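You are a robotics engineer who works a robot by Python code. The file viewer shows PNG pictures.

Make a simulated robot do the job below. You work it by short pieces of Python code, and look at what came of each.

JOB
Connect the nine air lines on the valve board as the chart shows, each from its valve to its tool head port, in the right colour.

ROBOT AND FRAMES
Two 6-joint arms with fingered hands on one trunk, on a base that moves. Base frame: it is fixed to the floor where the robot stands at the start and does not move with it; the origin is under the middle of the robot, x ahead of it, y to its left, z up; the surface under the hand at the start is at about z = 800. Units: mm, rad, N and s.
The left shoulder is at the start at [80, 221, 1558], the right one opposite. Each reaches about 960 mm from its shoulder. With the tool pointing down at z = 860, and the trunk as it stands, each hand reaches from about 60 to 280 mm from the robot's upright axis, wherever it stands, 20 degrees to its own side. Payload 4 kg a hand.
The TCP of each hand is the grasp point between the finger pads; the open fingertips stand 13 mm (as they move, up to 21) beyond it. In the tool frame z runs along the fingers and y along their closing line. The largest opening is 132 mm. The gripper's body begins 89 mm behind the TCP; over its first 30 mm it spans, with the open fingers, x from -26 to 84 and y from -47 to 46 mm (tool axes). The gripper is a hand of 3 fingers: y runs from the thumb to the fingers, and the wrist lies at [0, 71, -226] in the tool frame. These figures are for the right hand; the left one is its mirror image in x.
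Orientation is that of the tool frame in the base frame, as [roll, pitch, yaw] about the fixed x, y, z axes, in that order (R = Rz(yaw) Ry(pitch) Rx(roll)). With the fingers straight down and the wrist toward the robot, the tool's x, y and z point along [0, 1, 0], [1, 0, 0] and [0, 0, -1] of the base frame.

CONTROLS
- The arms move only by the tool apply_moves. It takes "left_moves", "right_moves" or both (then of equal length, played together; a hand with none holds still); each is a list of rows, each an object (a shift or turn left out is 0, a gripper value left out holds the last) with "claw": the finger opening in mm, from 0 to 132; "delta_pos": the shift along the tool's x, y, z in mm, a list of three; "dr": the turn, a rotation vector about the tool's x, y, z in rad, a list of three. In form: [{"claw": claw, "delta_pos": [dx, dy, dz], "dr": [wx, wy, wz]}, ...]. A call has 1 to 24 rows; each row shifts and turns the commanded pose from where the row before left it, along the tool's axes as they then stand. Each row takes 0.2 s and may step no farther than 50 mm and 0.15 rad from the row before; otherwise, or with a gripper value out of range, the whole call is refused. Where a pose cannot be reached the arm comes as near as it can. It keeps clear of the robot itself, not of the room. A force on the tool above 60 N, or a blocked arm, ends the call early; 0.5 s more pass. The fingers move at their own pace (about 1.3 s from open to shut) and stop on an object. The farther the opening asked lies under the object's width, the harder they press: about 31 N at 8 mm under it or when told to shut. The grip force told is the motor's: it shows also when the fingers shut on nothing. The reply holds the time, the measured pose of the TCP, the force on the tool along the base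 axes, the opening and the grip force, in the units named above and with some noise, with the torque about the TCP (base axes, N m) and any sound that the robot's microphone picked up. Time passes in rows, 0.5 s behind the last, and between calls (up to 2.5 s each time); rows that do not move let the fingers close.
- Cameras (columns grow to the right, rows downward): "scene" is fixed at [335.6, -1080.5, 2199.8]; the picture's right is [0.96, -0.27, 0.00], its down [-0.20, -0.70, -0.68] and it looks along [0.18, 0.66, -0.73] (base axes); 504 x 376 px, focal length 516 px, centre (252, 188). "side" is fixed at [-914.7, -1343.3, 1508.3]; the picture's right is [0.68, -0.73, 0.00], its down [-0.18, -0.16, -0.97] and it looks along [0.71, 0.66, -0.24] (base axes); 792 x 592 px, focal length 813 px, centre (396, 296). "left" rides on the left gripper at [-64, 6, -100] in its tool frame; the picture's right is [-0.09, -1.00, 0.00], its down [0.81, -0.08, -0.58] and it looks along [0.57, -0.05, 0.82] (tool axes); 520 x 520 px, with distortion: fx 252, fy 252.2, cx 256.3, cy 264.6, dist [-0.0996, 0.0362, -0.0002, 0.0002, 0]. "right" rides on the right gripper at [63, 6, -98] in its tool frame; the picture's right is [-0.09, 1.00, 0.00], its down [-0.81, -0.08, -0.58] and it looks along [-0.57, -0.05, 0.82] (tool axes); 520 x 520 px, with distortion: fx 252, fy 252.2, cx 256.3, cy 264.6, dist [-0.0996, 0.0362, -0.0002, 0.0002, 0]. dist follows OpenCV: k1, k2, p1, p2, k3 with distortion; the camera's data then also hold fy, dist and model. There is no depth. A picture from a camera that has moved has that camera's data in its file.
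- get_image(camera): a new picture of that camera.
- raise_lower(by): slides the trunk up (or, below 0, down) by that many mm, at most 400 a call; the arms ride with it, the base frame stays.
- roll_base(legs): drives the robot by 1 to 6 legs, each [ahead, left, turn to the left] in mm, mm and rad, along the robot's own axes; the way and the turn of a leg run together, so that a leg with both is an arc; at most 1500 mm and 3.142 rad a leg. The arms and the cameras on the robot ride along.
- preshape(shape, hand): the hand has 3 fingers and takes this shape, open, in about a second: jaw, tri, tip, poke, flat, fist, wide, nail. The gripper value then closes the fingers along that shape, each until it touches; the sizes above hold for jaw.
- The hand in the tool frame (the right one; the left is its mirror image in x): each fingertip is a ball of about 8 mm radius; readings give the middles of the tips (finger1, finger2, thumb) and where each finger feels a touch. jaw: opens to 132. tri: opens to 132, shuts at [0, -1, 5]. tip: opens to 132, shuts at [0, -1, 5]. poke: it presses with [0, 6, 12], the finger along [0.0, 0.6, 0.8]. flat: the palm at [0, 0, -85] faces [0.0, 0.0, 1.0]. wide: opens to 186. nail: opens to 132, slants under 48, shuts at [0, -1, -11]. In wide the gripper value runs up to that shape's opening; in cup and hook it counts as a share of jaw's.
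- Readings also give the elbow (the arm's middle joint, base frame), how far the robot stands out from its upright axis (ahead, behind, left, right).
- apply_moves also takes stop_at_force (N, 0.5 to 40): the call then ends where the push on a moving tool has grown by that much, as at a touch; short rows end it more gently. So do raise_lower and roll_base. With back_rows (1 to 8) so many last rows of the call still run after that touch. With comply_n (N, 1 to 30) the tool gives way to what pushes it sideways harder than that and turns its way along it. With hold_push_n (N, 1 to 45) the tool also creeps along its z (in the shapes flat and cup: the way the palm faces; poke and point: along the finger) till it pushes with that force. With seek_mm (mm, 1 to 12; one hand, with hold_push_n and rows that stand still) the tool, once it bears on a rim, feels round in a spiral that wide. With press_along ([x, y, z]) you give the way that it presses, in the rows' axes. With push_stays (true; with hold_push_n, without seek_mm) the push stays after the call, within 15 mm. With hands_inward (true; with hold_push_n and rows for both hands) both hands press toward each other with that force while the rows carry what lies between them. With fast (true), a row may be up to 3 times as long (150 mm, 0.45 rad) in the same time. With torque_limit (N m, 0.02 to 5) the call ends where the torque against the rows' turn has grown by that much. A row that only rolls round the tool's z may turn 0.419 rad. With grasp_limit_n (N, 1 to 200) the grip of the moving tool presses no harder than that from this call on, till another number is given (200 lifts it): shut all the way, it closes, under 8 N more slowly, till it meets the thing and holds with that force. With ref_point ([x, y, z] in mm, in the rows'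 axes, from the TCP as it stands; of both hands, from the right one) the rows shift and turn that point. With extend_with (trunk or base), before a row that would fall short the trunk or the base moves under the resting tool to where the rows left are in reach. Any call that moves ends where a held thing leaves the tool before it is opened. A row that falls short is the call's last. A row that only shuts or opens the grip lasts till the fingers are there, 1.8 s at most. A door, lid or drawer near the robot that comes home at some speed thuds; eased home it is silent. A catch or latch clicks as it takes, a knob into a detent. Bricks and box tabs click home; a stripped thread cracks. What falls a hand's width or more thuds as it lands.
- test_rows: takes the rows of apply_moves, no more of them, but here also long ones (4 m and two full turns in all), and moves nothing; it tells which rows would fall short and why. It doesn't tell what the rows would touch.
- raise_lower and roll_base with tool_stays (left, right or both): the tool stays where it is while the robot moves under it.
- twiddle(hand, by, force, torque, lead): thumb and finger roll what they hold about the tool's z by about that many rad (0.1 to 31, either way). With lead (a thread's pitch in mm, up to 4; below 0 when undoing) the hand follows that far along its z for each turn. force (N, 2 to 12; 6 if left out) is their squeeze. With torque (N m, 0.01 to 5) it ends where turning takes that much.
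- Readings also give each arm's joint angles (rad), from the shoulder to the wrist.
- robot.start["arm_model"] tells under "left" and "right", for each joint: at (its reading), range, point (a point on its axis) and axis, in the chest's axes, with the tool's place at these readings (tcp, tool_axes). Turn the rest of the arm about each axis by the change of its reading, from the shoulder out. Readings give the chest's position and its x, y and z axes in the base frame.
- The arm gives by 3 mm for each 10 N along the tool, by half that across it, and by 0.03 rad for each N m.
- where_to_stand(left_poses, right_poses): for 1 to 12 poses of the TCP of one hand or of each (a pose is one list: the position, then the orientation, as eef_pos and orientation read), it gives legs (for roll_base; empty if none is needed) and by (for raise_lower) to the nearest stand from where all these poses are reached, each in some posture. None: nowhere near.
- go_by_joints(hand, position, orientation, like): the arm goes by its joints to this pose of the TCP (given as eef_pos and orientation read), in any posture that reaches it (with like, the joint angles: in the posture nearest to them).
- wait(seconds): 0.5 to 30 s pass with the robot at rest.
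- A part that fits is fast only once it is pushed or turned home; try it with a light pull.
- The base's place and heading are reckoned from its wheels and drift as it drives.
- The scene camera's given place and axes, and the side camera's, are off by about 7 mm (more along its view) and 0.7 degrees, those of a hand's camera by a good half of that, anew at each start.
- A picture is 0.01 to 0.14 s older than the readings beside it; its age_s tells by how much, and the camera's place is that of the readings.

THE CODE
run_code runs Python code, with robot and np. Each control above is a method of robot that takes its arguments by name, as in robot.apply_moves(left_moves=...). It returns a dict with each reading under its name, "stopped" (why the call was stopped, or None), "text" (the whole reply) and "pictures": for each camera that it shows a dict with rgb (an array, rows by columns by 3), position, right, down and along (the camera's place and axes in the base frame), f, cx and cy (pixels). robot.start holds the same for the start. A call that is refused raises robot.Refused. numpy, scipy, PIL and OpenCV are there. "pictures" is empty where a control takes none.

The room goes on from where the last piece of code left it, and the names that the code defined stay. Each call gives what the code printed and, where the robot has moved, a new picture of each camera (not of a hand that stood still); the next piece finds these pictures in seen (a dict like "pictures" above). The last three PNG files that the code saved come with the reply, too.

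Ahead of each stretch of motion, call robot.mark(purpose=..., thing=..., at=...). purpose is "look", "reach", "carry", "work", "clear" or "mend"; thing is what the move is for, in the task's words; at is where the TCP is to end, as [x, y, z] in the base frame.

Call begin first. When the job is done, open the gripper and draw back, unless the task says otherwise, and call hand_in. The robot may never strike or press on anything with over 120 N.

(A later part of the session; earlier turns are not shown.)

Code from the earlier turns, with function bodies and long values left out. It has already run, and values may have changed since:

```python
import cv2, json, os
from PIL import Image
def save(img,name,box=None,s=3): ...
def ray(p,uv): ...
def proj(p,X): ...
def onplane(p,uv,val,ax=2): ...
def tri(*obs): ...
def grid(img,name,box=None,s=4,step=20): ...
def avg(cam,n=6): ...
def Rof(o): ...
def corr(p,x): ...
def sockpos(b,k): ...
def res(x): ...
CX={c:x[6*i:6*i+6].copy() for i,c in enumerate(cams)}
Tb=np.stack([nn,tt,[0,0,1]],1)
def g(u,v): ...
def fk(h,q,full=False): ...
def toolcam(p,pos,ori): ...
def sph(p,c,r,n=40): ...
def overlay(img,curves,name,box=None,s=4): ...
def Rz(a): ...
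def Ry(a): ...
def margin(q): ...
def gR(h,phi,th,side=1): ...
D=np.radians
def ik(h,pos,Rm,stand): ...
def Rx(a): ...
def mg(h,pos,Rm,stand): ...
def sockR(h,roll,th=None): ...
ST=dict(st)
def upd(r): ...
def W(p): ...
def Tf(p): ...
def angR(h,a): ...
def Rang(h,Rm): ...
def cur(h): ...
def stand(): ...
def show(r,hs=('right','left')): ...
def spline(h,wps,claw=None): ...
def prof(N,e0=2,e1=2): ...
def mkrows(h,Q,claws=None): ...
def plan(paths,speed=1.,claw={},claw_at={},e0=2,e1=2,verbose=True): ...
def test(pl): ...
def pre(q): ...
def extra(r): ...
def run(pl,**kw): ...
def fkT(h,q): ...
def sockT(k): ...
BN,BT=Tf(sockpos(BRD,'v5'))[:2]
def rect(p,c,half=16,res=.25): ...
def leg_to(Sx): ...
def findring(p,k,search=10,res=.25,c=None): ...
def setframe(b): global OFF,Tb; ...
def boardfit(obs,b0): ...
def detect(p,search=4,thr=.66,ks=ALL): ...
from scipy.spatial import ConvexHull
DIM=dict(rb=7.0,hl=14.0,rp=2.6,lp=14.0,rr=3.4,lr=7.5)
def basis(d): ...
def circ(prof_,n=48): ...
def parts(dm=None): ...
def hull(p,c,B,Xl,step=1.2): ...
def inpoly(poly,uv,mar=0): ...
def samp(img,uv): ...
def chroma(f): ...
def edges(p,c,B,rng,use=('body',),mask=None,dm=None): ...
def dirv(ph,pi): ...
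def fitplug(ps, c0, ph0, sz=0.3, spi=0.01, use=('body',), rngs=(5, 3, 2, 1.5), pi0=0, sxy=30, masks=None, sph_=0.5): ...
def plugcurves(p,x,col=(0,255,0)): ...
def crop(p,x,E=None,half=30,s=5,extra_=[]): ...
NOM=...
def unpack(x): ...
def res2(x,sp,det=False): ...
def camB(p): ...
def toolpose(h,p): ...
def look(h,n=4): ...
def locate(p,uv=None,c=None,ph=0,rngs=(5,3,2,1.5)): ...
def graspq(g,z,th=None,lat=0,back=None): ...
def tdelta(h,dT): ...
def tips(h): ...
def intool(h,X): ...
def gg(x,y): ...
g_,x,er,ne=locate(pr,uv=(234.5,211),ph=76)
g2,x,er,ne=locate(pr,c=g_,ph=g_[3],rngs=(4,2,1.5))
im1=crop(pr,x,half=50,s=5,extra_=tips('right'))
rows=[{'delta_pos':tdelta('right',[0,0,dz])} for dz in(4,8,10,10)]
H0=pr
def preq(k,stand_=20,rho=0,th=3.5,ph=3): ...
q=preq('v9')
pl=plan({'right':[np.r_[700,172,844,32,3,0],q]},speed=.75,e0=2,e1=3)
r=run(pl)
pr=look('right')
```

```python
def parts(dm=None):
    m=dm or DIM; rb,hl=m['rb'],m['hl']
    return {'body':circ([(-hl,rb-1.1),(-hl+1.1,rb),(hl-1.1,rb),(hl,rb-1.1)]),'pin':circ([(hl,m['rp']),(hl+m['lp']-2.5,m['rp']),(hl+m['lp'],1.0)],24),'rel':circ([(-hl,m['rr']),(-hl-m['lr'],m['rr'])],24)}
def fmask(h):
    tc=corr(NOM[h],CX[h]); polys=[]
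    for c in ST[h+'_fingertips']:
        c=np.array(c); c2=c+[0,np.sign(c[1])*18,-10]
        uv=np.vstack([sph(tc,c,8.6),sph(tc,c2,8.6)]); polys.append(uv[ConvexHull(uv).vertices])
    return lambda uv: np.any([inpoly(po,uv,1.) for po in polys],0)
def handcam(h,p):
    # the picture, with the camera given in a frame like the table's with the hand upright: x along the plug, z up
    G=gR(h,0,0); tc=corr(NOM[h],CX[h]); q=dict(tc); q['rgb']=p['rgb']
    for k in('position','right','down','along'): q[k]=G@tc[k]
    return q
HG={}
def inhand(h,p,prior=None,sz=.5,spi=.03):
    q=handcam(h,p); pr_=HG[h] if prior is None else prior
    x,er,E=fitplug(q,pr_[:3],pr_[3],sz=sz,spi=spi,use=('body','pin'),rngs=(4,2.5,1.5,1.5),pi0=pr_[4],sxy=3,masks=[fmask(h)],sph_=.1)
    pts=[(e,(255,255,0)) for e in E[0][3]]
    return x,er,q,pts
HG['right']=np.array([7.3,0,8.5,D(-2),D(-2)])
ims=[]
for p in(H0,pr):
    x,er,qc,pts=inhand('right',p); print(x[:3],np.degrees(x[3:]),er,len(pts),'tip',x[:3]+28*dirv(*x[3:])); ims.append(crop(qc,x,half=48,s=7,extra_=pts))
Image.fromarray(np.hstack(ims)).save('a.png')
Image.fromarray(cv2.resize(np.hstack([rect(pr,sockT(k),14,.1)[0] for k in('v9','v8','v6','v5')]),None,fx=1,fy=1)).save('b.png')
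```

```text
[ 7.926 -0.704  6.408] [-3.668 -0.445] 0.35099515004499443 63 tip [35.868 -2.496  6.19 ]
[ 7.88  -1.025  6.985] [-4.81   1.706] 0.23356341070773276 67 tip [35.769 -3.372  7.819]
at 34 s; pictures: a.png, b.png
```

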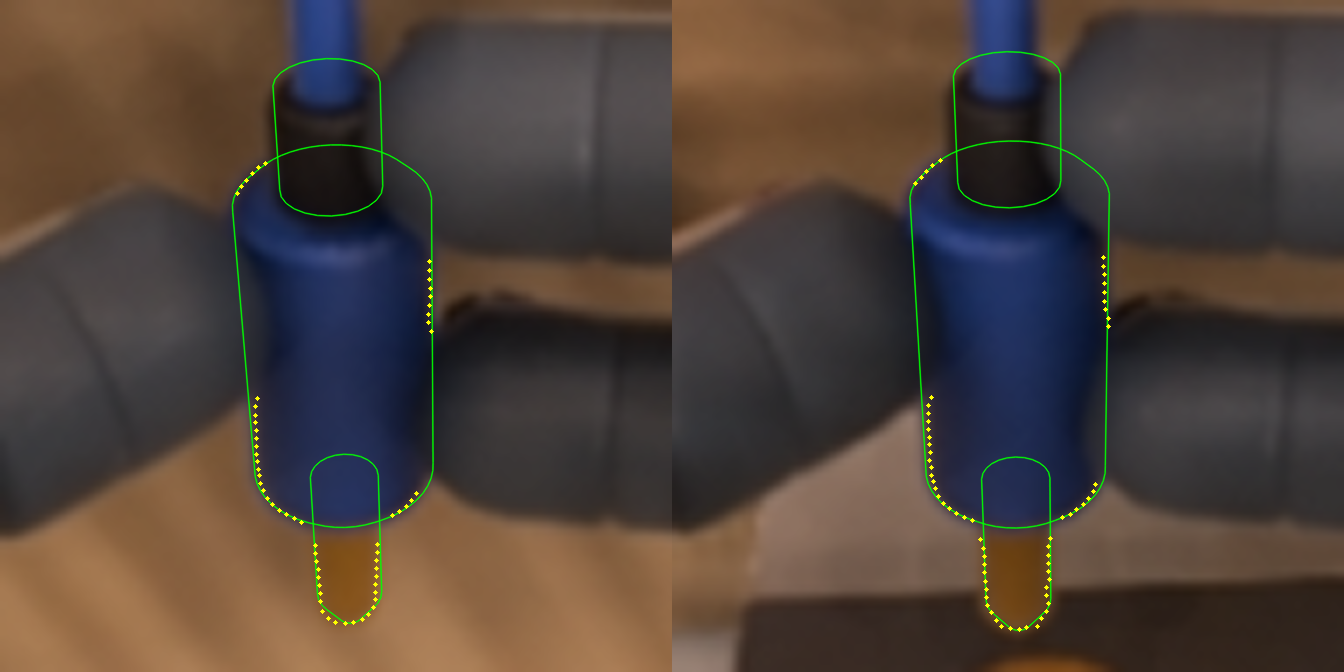

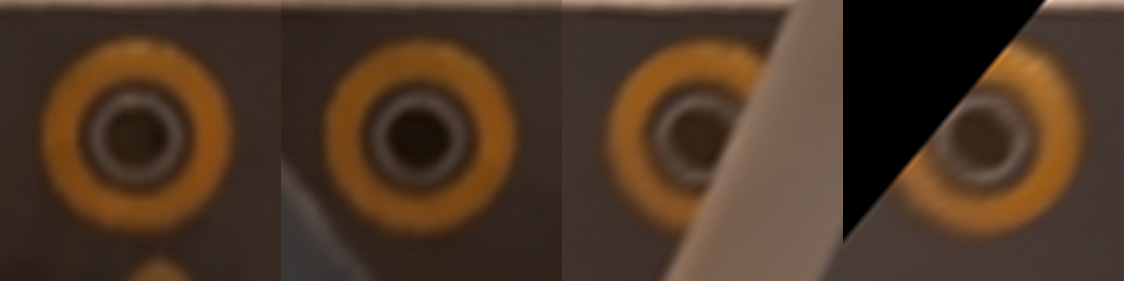

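```python
def tipT(h,x,q):
    return q[:3]+Rz(D(q[3]))@Rx(D(q[5]))@Ry(-D(q[4]))@(x[:3]+28*dirv(*x[3:]))
def aimq(h,x,target,th,rho=0,ph=None):
    dloc=Rx(D(rho))@Ry(-D(th))@dirv(*x[3:]); ph=-np.degrees(np.arctan2(dloc[1],dloc[0])) if ph is None else ph
    q=np.array([0,0,0,ph,th,rho],float); q[:3]=target-tipT(h,x,q); return q
d,sc,_=findring(pr,'v9',4); tg=sockT('v9')+d; print(tg,tipT('right',x,cur('right')))
q=aimq('right',x,tg+[-3,0,.4],3.3); print(cur('right'),q)
pl=plan({'right':[q]},speed=.16,e0=0,e1=2)
r=run(pl); show(r,['right']); pr=look('right'); print(cur('right'),q)
x,er,qc,pts=inhand('right',pr); print(x[:3],np.degrees(x[3:]),er,len(pts),tipT('right',x,cur('right')))
print({k:(v[2][1:].round(1).tolist(),round(v[1],2)) for k,v in detect(pr,4,.5).items()})
Image.fromarray(np.hstack([overlay(pr['rgb'],[],None,(219,240,299,340),7),cv2.resize(rect(pr,sockT('v9'),14,.1)[0],(700,700))])).save('a.png')
```

```text
[782.916 132.507 850.38 ] [764.294 131.043 852.658]
[728.905 132.533 842.792   2.984   3.281  -0.235] [744.497 132.9   840.915   4.827   3.3     0.   ]
right rows 4 margins [0.49, 0.5, 0.51, 0.52]
  > right_touch: [[12.0, 5.3, -9.5], [-11.0, 6.1, -9.9], [0.3, -7.2, -10.7]]
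  > right joints allow a turn about the tool's z of: [4.538, -1.571]
t 35.2 stopped: None
  right [744.5 133.2 843.8   4.7   3.6   0.1] F [-0.04  0.41 -0.6 ] w 8.5 gf 5.8 [[11.4, 10.9, -11.5], [-12.6, 12.3, -11.2], [0.4, -12.5, -11.5]] q [-0.541, 0.194, 0.0, 1.101, -0.682, -1.492, -1.136]
   right_touch [[12.0, 5.3, -9.5], [-11.0, 6.1, -9.9], [0.3, -7.2, -10.7]]
[742.505 132.972 841.503   4.634   3.405   0.116] [744.497 132.9   840.915   4.827   3.3     0.   ]
[ 7.561 -1.146  8.114] [-3.983  1.039] 0.3618222591461251 62 [777.557 132.691 852.211]
{'v6': ([1.1, -0.3], np.float64(0.71)), 'v9': ([-0.1, -0.6], np.float64(0.73))}
at 35 s; pictures: scene, right, side, a.png
```

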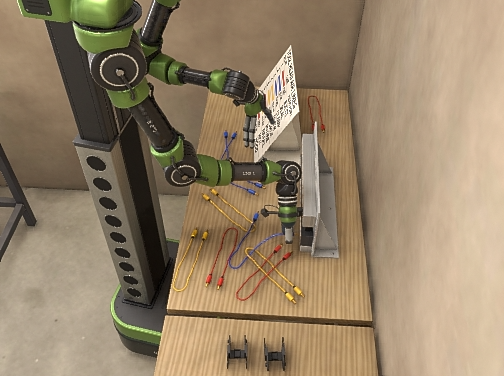

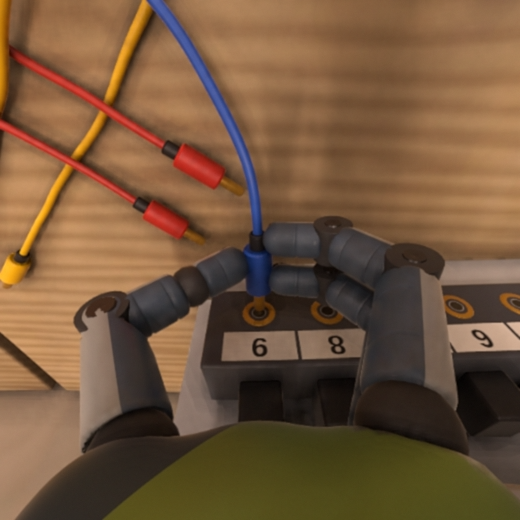

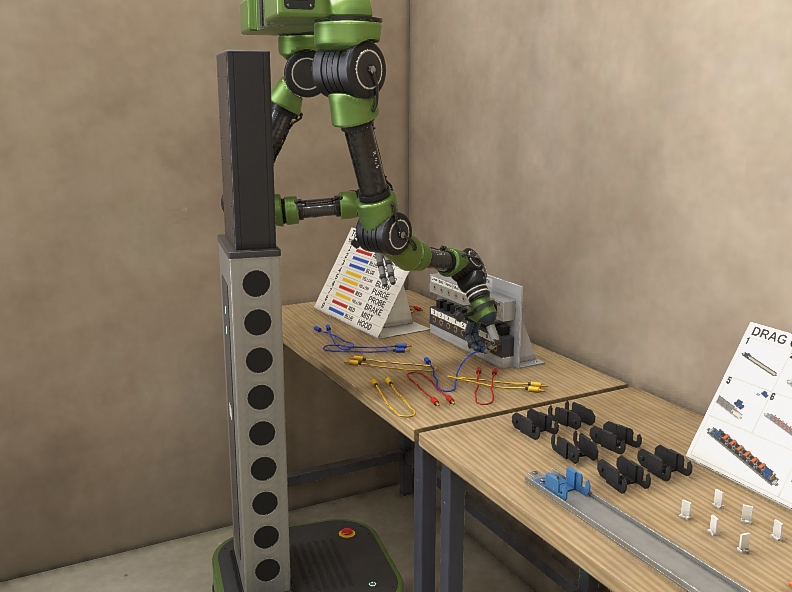

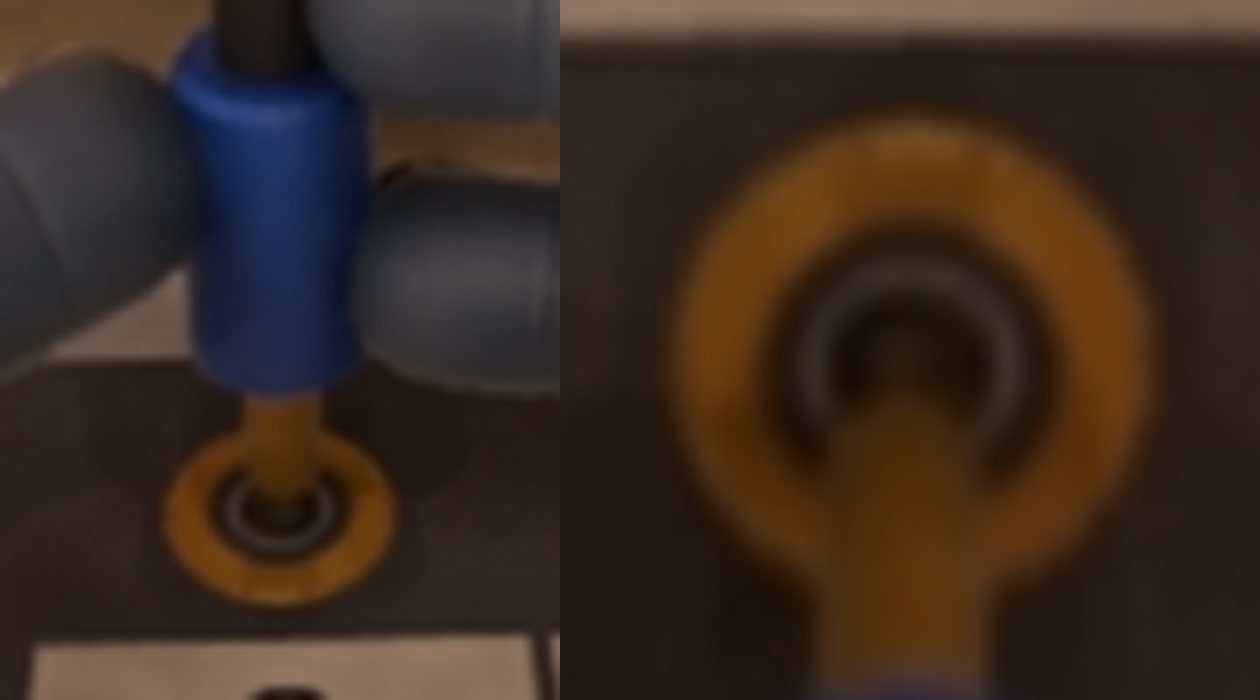

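```python
robot.mark(purpose='work',thing='blue air line plug into valve 9',at=W([762,133,841]).tolist())
rows=[{'delta_pos':tdelta('right',[1.5,0,-.5])}]+[{'delta_pos':tdelta('right',[1.5,0,0])} for _ in range(7)]
r=upd(robot.apply_moves(right_moves=rows,stop_at_force=4)); extra(r); show(r,['right']); pr=look('right'); print(cur('right'))
x,er,qc,pts=inhand('right',pr); print(x[:3],np.degrees(x[3:]),er,len(pts),tipT('right',x,cur('right')))
Image.fromarray(overlay(pr['rgb'],[],None,(219,220,299,340),6)).save('a.png')
```

```text
> right_touch: [[11.2, 4.9, -10.0], [-11.1, 6.9, -10.4], [0.3, -6.7, -10.8]]
  > right joints allow a turn about the tool's z of: [4.538, -1.571]
t 37.2 stopped: None
  right [755.5 133.7 840.    4.7   3.6   0.1] F [-3.558  0.75   0.3  ] w 8.5 gf 6.0 [[11.4, 10.9, -11.5], [-12.6, 12.3, -11.2], [0.4, -12.5, -11.5]] q [-0.531, 0.229, 0.0, 1.047, -0.686, -1.473, -1.133]
   right_touch [[11.2, 4.9, -10.0], [-11.1, 6.9, -10.4], [0.3, -6.7, -10.8]]
[753.678 133.387 838.931   4.659   3.509   0.09 ]
[ 6.656 -1.129  8.745] [-3.574 -4.64 ] 0.31238593435216455 57 [787.848 133.28  847.506]
at 37 s; pictures: scene, right, side, a.png
```

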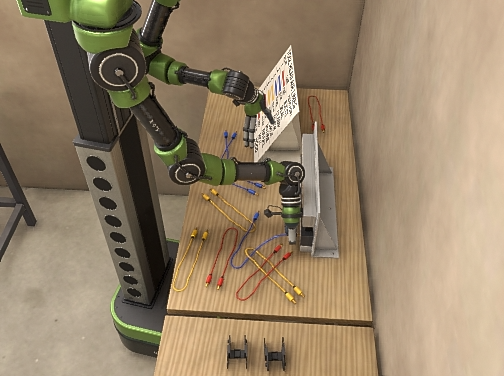

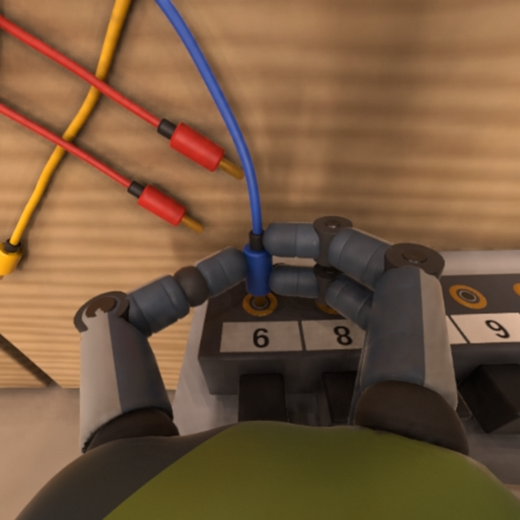

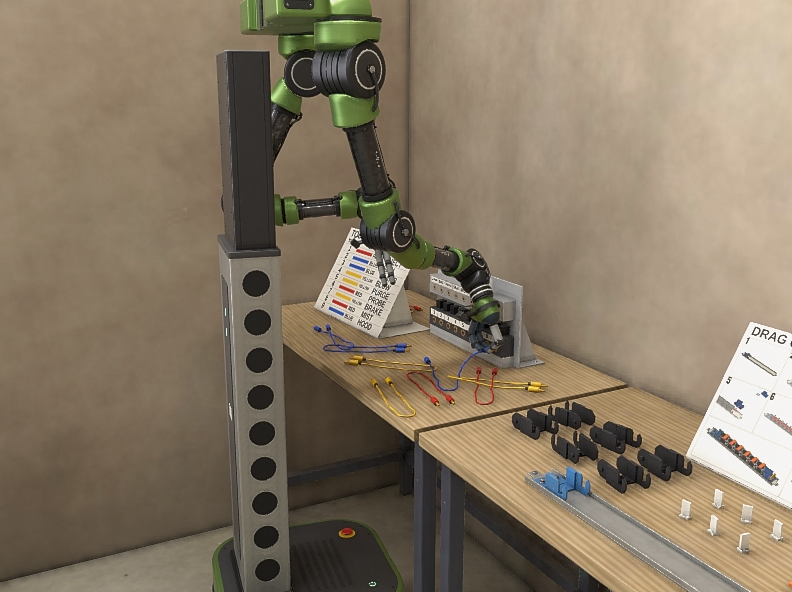

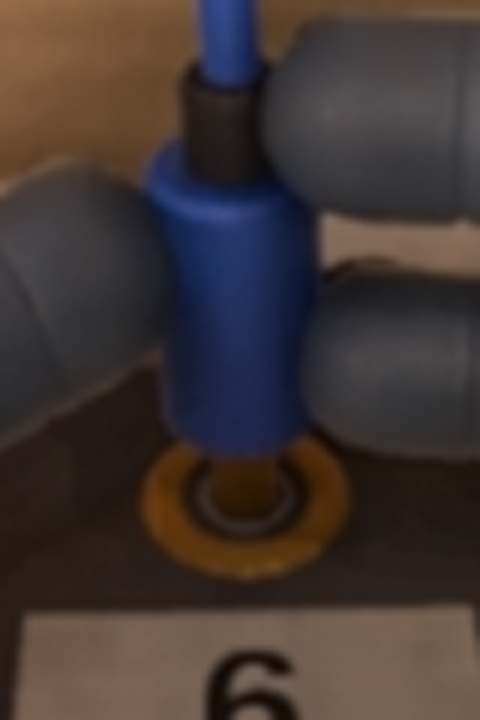

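```python
rows=[{'claw':0}]+[{'delta_pos':tdelta('right',[1.25,0,0])} for _ in range(8)]
r=upd(robot.apply_moves(right_moves=rows,stop_at_force=14,grasp_limit_n=18)); extra(r); show(r,['right']); print(r['right_ft_torque']); pr=look('right'); print(cur('right'))
print({k:(v[2][1:].round(1).tolist(),round(v[1],2)) for k,v in detect(pr,4,.5).items()})
Image.fromarray(overlay(pr['rgb'],[],None,(219,220,299,340),6)).save('a.png')
```

```text
> right_touch: [[9.6, 4.6, -7.9], [-11.0, 7.4, -9.6], [-0.3, -5.8, -10.3]]
  > right joints allow a turn about the tool's z of: [4.538, -1.571]
t 39.3 stopped: None
  right [760.6 131.9 840.2   4.8   3.4   0.1] F [-10.545   2.191   2.   ] w 7.0 gf 17.6 [[11.4, 10.9, -11.5], [-12.6, 12.3, -11.2], [-0.2, -11.8, -12.2]] q [-0.525, 0.248, 0.0, 1.019, -0.688, -1.463, -1.133]
   right_touch [[9.6, 4.6, -7.9], [-11.0, 7.4, -9.6], [-0.3, -5.8, -10.3]]
[-0.06, -0.09, 0.08]
[758.293 132.12  839.769   4.694   3.378   0.131]
{'v6': ([1.0, -0.3], np.float64(0.85))}
at 39 s; pictures: scene, right, side, a.png
```

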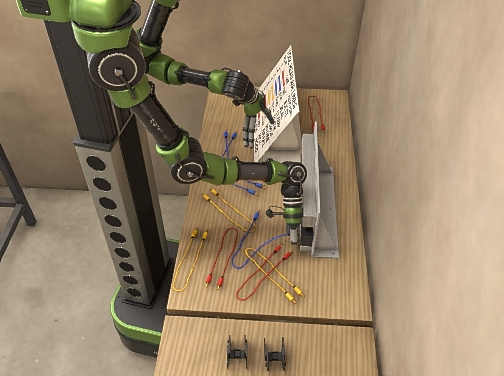

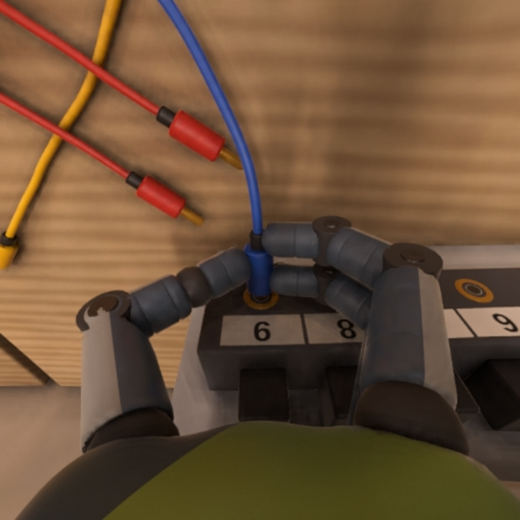

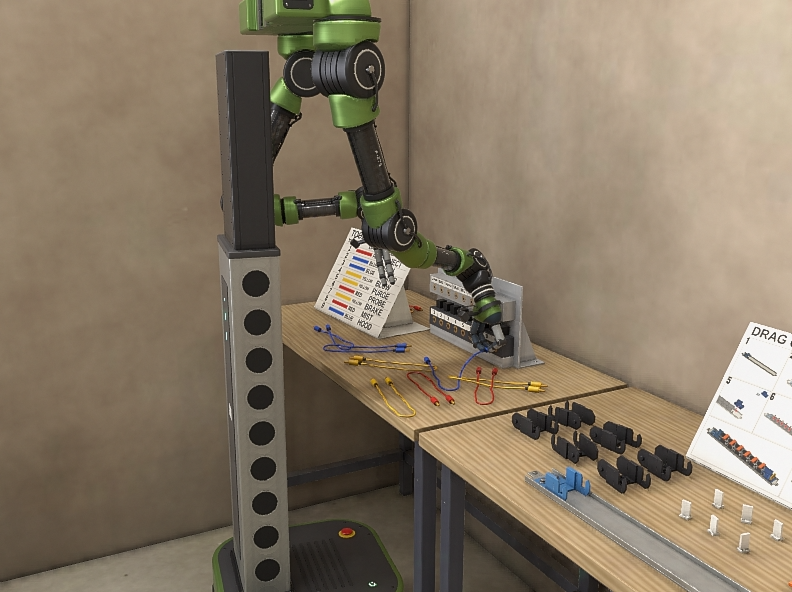

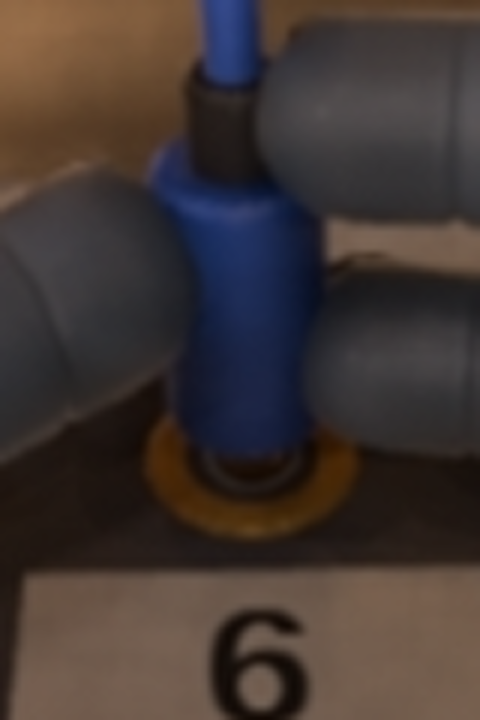

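```python
rows=[{'claw':0}]+[{'delta_pos':tdelta('right',[1.2,0,0])} for _ in range(5)]+[{},{}]
r=upd(robot.apply_moves(right_moves=rows,stop_at_force=12,grasp_limit_n=26)); extra(r); show(r,['right']); print(r['right_ft_torque']); pr=look('right'); print(cur('right'))
print({k:(v[2][1:].round(1).tolist(),round(v[1],2)) for k,v in detect(pr,4,.5).items()})
Image.fromarray(overlay(pr['rgb'],[],None,(219,220,299,340),6)).save('a.png')
```

```text
> left_mean force: [-0.18, -0.13, -0.06]
  > right_mean force: [-17.71, 8.4, 3.14]
  > right_touch: [[9.1, 4.9, -7.3], [-11.0, 6.9, -9.6], [0.4, -5.3, -11.6]]
  > right joints allow a turn about the tool's z of: [4.538, -1.571]
t 41.1 stopped: None
  right [762.4 132.9 839.7   4.9   3.3   0. ] F [-20.608   2.43    2.9  ] w 7.1 gf 26.3 [[11.4, 10.9, -11.5], [-12.6, 12.3, -11.2], [0.0, -11.3, -13.9]] q [-0.522, 0.262, 0.0, 0.995, -0.688, -1.457, -1.133]
   left_mean force [-0.18, -0.13, -0.06]
   right_mean force [-17.71, 8.4, 3.14]
   right_touch [[9.1, 4.9, -7.3], [-11.0, 6.9, -9.6], [0.4, -5.3, -11.6]]
[-0.1, -0.12, 0.06]
[760.241 132.258 840.212   4.809   3.144  -0.09 ]
{'v6': ([0.9, 0.7], np.float64(0.85))}
at 41 s; pictures: scene, side, a.png
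```

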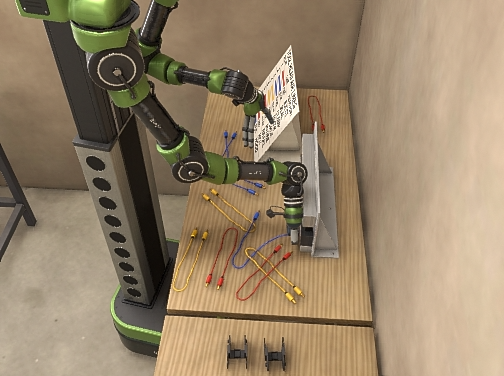

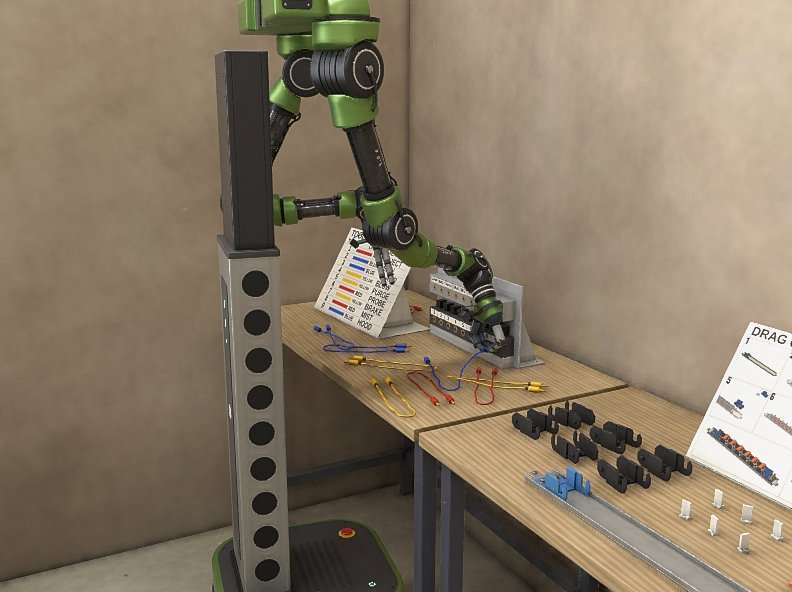

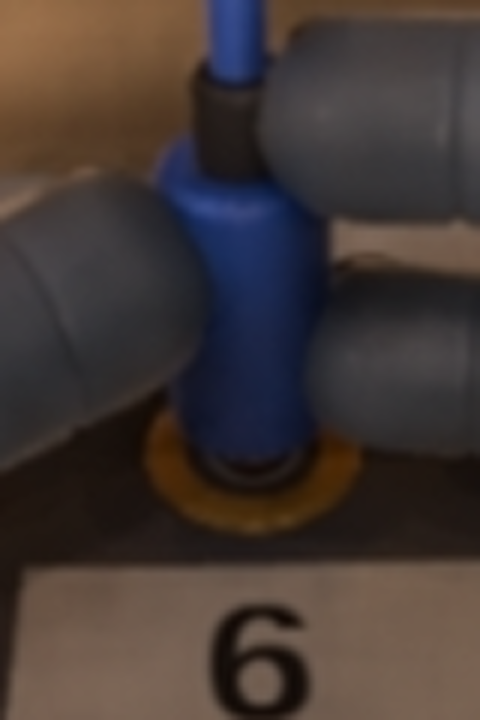

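```python
def ringpx(p,k):
    d,sc,uv=findring(p,k,5); return uv.round(2),round(sc,2)
print(ringpx(pr,'v6'))
rows=[{'delta_pos':tdelta('right',[-dx,0,0])} for dx in(4,4,3)]+[{},{}]
r=upd(robot.apply_moves(right_moves=rows,grasp_limit_n=16)); extra(r); show(r,['right']); p_a=look('right'); print(cur('right'),ringpx(p_a,'v6'))
rows=[{'delta_pos':tdelta('right',[-dx,0,0])} for dx in(1.5,1.5)]+[{},{}]
r=upd(robot.apply_moves(right_moves=rows)); extra(r); show(r,['right']); p_b=look('right'); print(cur('right'),ringpx(p_b,'v6'))
Image.fromarray(np.hstack([overlay(p['rgb'],[],None,(219,220,299,340),5) for p in(pr,p_a,p_b)])).save('a.png')
```

```text
(array([475.28, 288.77]), np.float64(0.85))
  > left_mean force: [0.08, 0.31, -0.13]
  > right_mean force: [-2.36, 0.47, 1.78]
  > right_touch: [[11.0, 5.1, -9.3], [-10.1, 6.0, -10.1], [0.1, -5.9, -10.8]]
  > right joints allow a turn about the tool's z of: [4.538, -1.571]
t 42.2 stopped: None
  right [761.6 133.4 840.2   4.7   3.8   0.1] F [-2.267 -0.489  2.5  ] w 7.0 gf 16.4 [[11.4, 10.9, -11.5], [-12.6, 12.3, -11.2], [0.2, -11.1, -13.7]] q [-0.525, 0.244, 0.0, 1.026, -0.688, -1.463, -1.131]
   left_mean force [0.08, 0.31, -0.13]
   right_mean force [-2.36, 0.47, 1.78]
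   right_touch [[11.0, 5.1, -9.3], [-10.1, 6.0, -10.1], [0.1, -5.9, -10.8]]
[760.552 132.228 840.905   4.661   3.663   0.196] (array([473.04, 287.29]), np.float64(0.84))
  > left_mean force: [0.17, -0.3, -0.04]
  > right_mean force: [2.58, -1.77, 1.61]
  > right_touch: [[12.3, 5.0, -9.9], [-10.3, 6.1, -9.3], [0.0, -5.8, -10.9]]
  > right joints allow a turn about the tool's z of: [4.538, -1.571]
t 43.1 stopped: None
  right [761.2 133.6 840.4   4.7   3.6   0.2] F [ 3.645 -0.401  1.4  ] w 7.0 gf 16.0 [[11.4, 10.9, -11.5], [-12.6, 12.3, -11.2], [0.2, -11.1, -13.7]] q [-0.527, 0.241, 0.0, 1.033, -0.686, -1.466, -1.133]
   left_mean force [0.17, -0.3, -0.04]
   right_mean force [2.58, -1.77, 1.61]
   right_touch [[12.3, 5.0, -9.9], [-10.3, 6.1, -9.3], [0.0, -5.8, -10.9]]
[760.143 132.469 841.117   4.621   3.594   0.246] (array([471.98, 287.22]), np.float64(0.84))
at 43 s; pictures: scene, side, a.png
```

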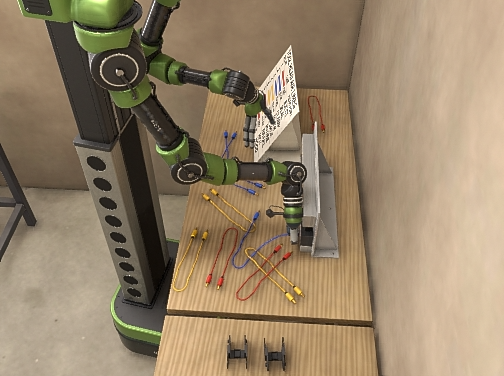

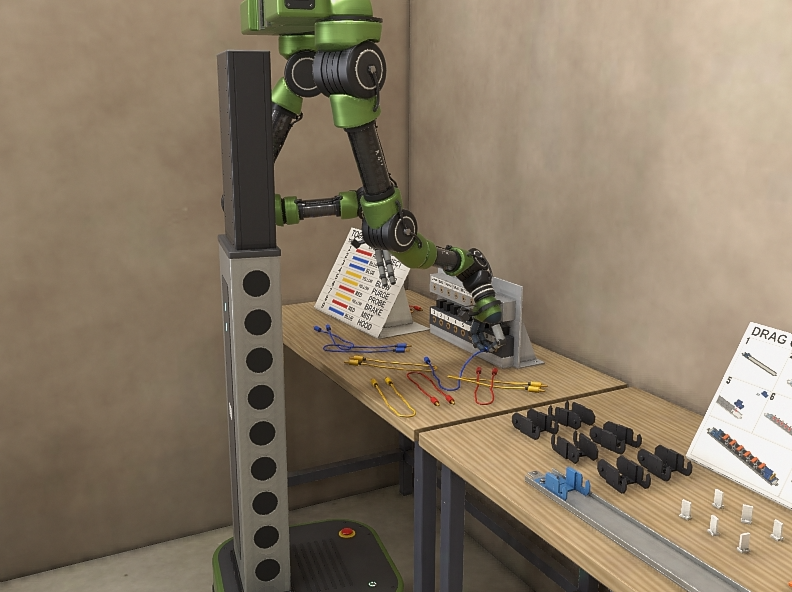

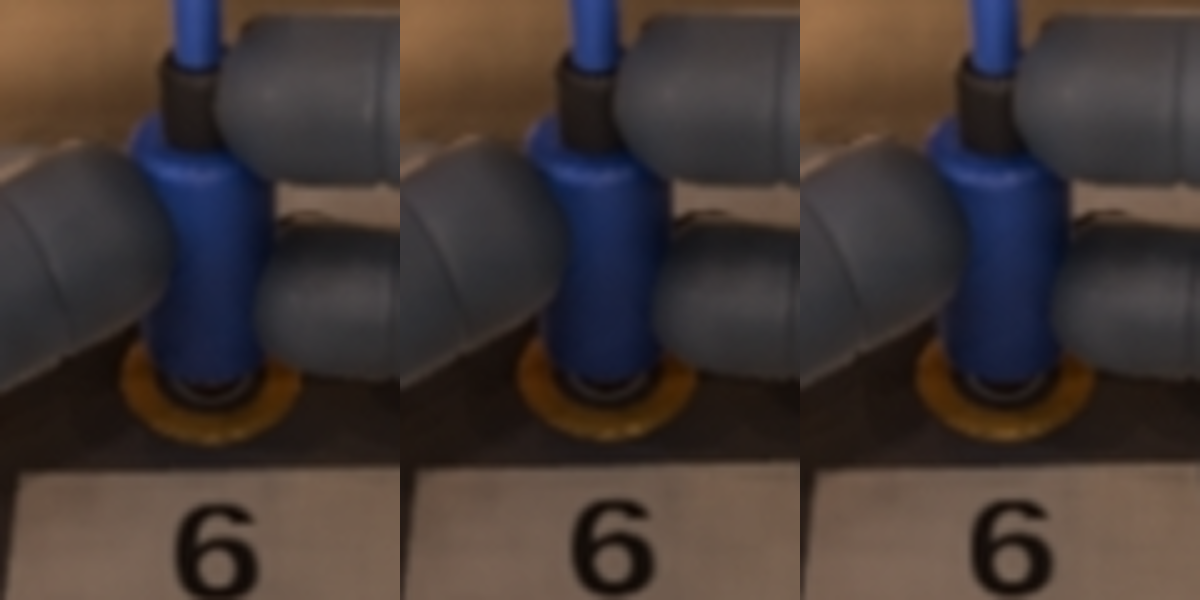

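```python
im,_=rect(p_b,sockT('v9'),16,.05); im=np.clip(im.astype(float)*2.2,0,255).astype(np.uint8).copy()
for i in range(-14,15,2):
    y=int(320-i*20); cv2.line(im,(0,y),(10,y),(0,255,255),1); cv2.putText(im,str(i),(12,y+4),0,.4,(0,255,255),1)
cam=Tf(p_b['position']); print(cam,(cam[2]-850)/(BN-cam[0]))
S3=avg('side',8); C3=avg('scene',8); L3=look('left',4)
Image.fromarray(np.hstack([im[:640,:640],overlay(np.clip(p_b['rgb']*2.,0,255).astype(np.uint8),[],None,(219,230,299,310),8)])).save('a.png')
Image.fromarray(np.hstack([overlay(S3['rgb'],[],None,(455,295,525,365),9),overlay(C3['rgb'],[],None,(255,190,325,260),9)])).save('b.png')
```

```text
[685.64  132.172 945.445] 0.9811792252861828
at 43 s; pictures: a.png, b.png
```

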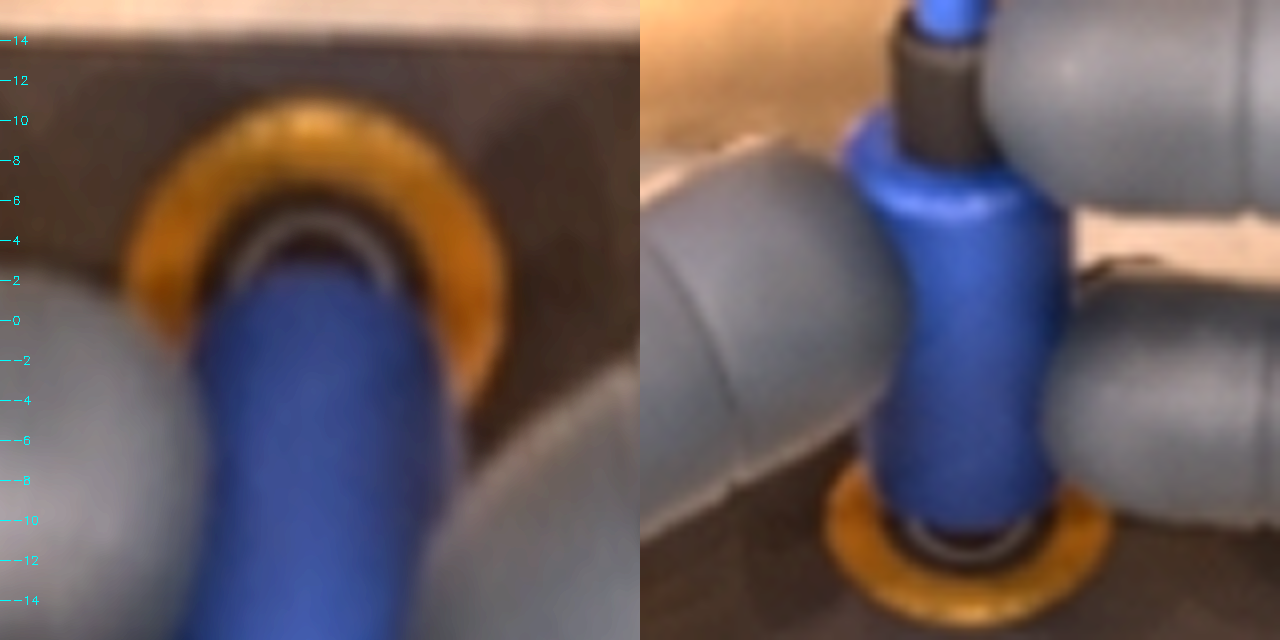

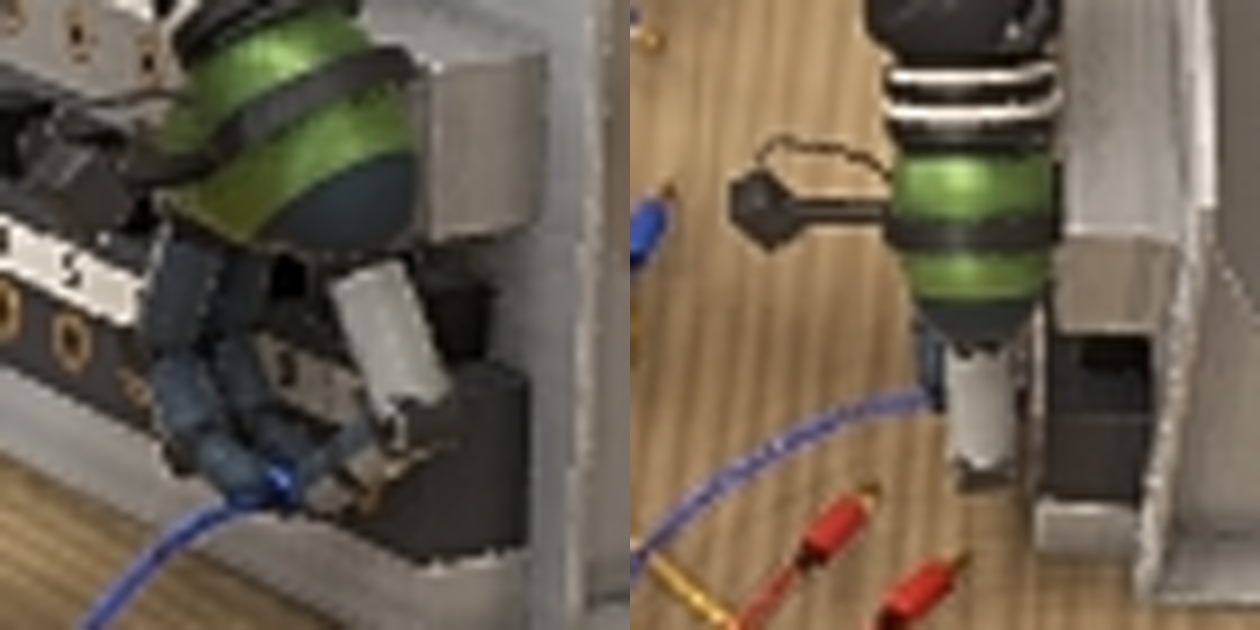

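```python
rows=[{'delta_pos':tdelta('right',[-dx,0,.4])} for dx in(1.5,1.5)]+[{},{}]
r=upd(robot.apply_moves(right_moves=rows)); extra(r); show(r,['right']); p_c=look('right'); print(cur('right'),ringpx(p_c,'v6'))
Image.fromarray(np.hstack([overlay(np.clip(p['rgb']*2.,0,255).astype(np.uint8),[],None,(219,230,299,320),6) for p in(p_b,p_c)])).save('a.png')
```

```text
> left_mean force: [0.45, 0.43, 0.17]
  > right_mean force: [4.34, -2.31, 0.26]
  > right_touch: [[12.3, 4.5, -8.9], [-10.9, 5.5, -9.8], [-0.8, -6.0, -11.0]]
  > right joints allow a turn about the tool's z of: [4.538, -1.571]
t 44.2 stopped: None
  right [755.7 132.2 840.3   4.7   3.6   0.1] F [ 2.919 -0.447  0.   ] w 7.0 gf 16.0 [[11.4, 10.9, -11.5], [-12.6, 12.3, -11.2], [0.2, -11.1, -13.7]] q [-0.529, 0.232, 0.0, 1.045, -0.684, -1.471, -1.133]
   left_mean force [0.45, 0.43, 0.17]
   right_mean force [4.34, -2.31, 0.26]
   right_touch [[12.3, 4.5, -8.9], [-10.9, 5.5, -9.8], [-0.8, -6.0, -11.0]]
[755.106 132.685 840.092   4.609   3.568   0.18 ] (array([469.14, 292.39]), np.float64(0.85))
at 44 s; pictures: scene, right, side, a.png
```

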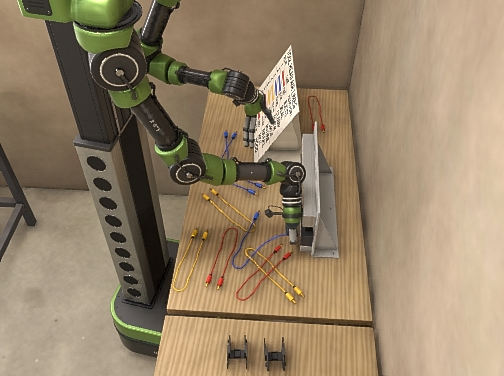

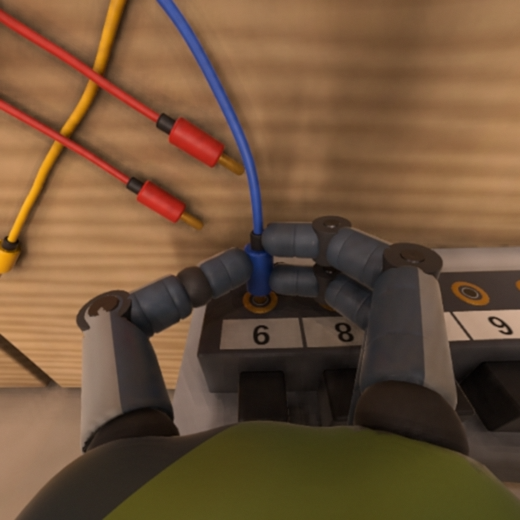

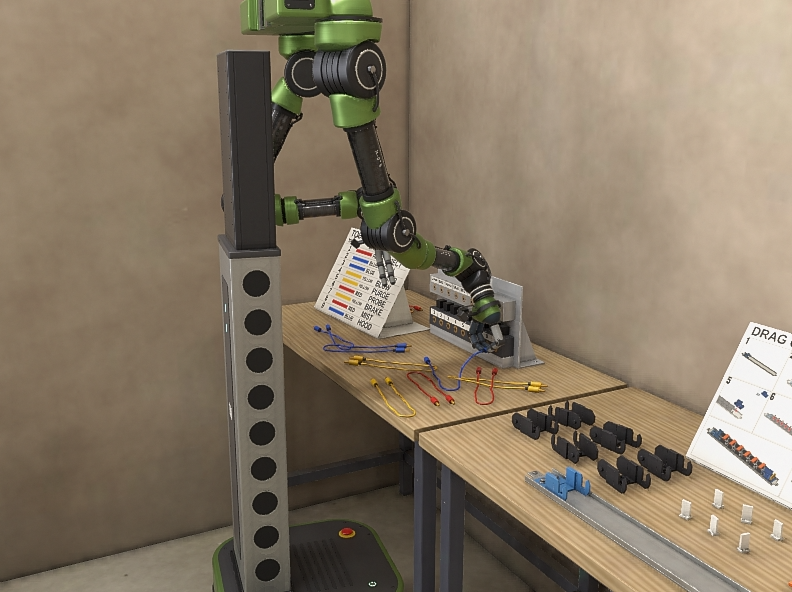

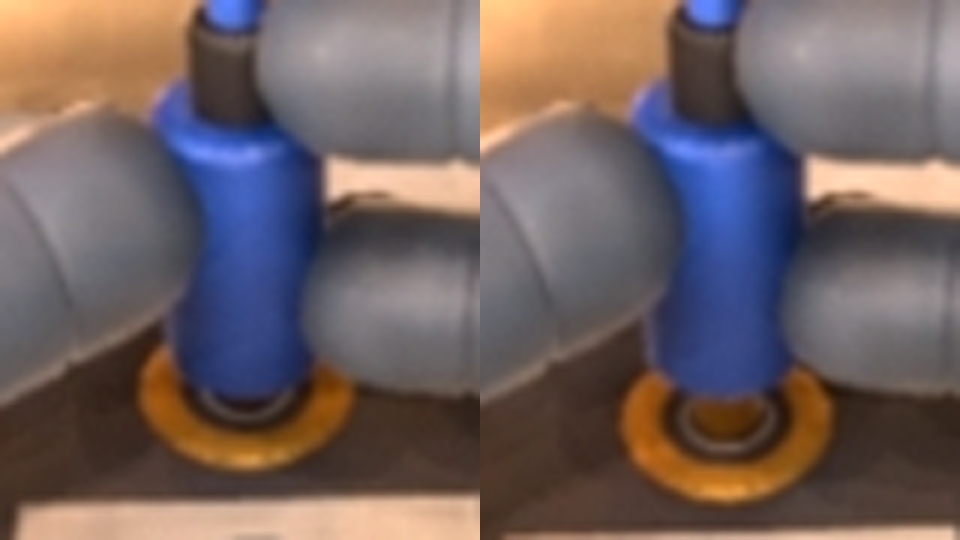

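```python
def labelv(p):
    # row of the label's lower edge under the plug: a fine depth gauge
    g=p['rgb'][300:335,248:272].astype(float).mean((1,2)); d=np.gradient(g); i=d.argmax(); w=np.clip(d[i-2:i+3],0,None); return 300+i-2+(w@np.arange(5))/w.sum()
def frontv(p):
    f=p['rgb'][285:305,257:263].astype(float).mean(1); b=f[:,2]-f[:,0]; th=b[:5].mean()/2; i=np.argmax(b<th); return 285+i-1+(b[i-1]-th)/(b[i-1]-b[i])
for p in(pr,p_a,p_b,p_c): print(round(labelv(p),2),round(frontv(p),2))
log=[]
for i,dx in enumerate([4,3,3,3,3,3,3,3,3]):
    r=upd(robot.apply_moves(right_moves=[{'delta_pos':tdelta('right',[dx/2,0,0])}]*2,grasp_limit_n=22)); F=Tb.T@np.array(r['right_wrist_force']); p=look('right',3)
    print(dx,F.round(1),(Tb.T@np.array(r['right_ft_torque'])).round(2),round(labelv(p),2),round(frontv(p),2),'gap px',round(labelv(p)-frontv(p),2),r['right_touch'],[l for l in r['text'].split('\n') if 'sound' in l or 'click' in l],r['stopped'])
    log.append(p)
    if F[0]<-27 or r['stopped']: break
Image.fromarray(np.hstack([overlay(np.clip(p['rgb']*2.,0,255).astype(np.uint8),[],None,(229,230,289,320),4) for p in log[::2]+log[-1:]])).save('a.png')
```

```text
313.79 295.11
312.83 294.7
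312.98 295.06
318.29 294.8
4 [-2.9 -0.3  0.3] [-0.01 -0.    0.02] 318.0 294.59 gap px 23.42 [[10.9, 5.2, -8.8], [-10.5, 7.1, -10.8], [-0.2, -5.2, -11.3]] [] None
3 [-7.2  0.3 -1.1] [0.03 0.01 0.03] 315.08 294.23 gap px 20.85 [[10.2, 5.5, -7.6], [-11.2, 7.2, -9.5], [-0.2, -4.4, -11.4]] [] None
3 [-9.7  2.6 -1. ] [-0.01 -0.03  0.06] 313.23 294.12 gap px 19.11 [[10.3, 5.2, -6.8], [-11.4, 6.5, -8.4], [-0.2, -5.2, -11.4]] [] None
3 [-14.6   2.9   2.7] [-0.05 -0.1   0.05] 313.79 294.52 gap px 19.28 [[9.3, 5.0, -7.0], [-10.3, 7.2, -9.6], [0.1, -4.8, -12.0]] [] None
3 [-19.7   2.6   2.2] [-0.02 -0.13  0.08] 313.47 294.6 gap px 18.87 [[9.7, 4.5, -6.3], [-11.2, 6.3, -9.9], [0.2, -4.8, -11.9]] [] None
3 [-23.9   1.3   2.9] [ 0.02 -0.13  0.08] 313.15 294.59 gap px 18.56 [[8.6, 5.1, -5.8], [-10.4, 7.1, -9.9], [-0.7, -5.1, -12.1]] [] None
3 [-23.4  -0.1   4.5] [-0.03 -0.53  0.07] 307.28 294.25 gap px 13.03 [[8.8, 5.3, -5.8], [-10.8, 6.8, -8.8], [0.2, -5.0, -11.3]] [] None
3 [-27.2  -0.6   6.8] [ 0.13 -0.66  0.06] 307.31 294.09 gap px 13.22 [[7.9, 4.9, -6.4], [-11.5, 6.9, -8.6], [0.5, -5.1, -10.4]] [] None
at 51 s; pictures: scene, right, left, side, a.png
```

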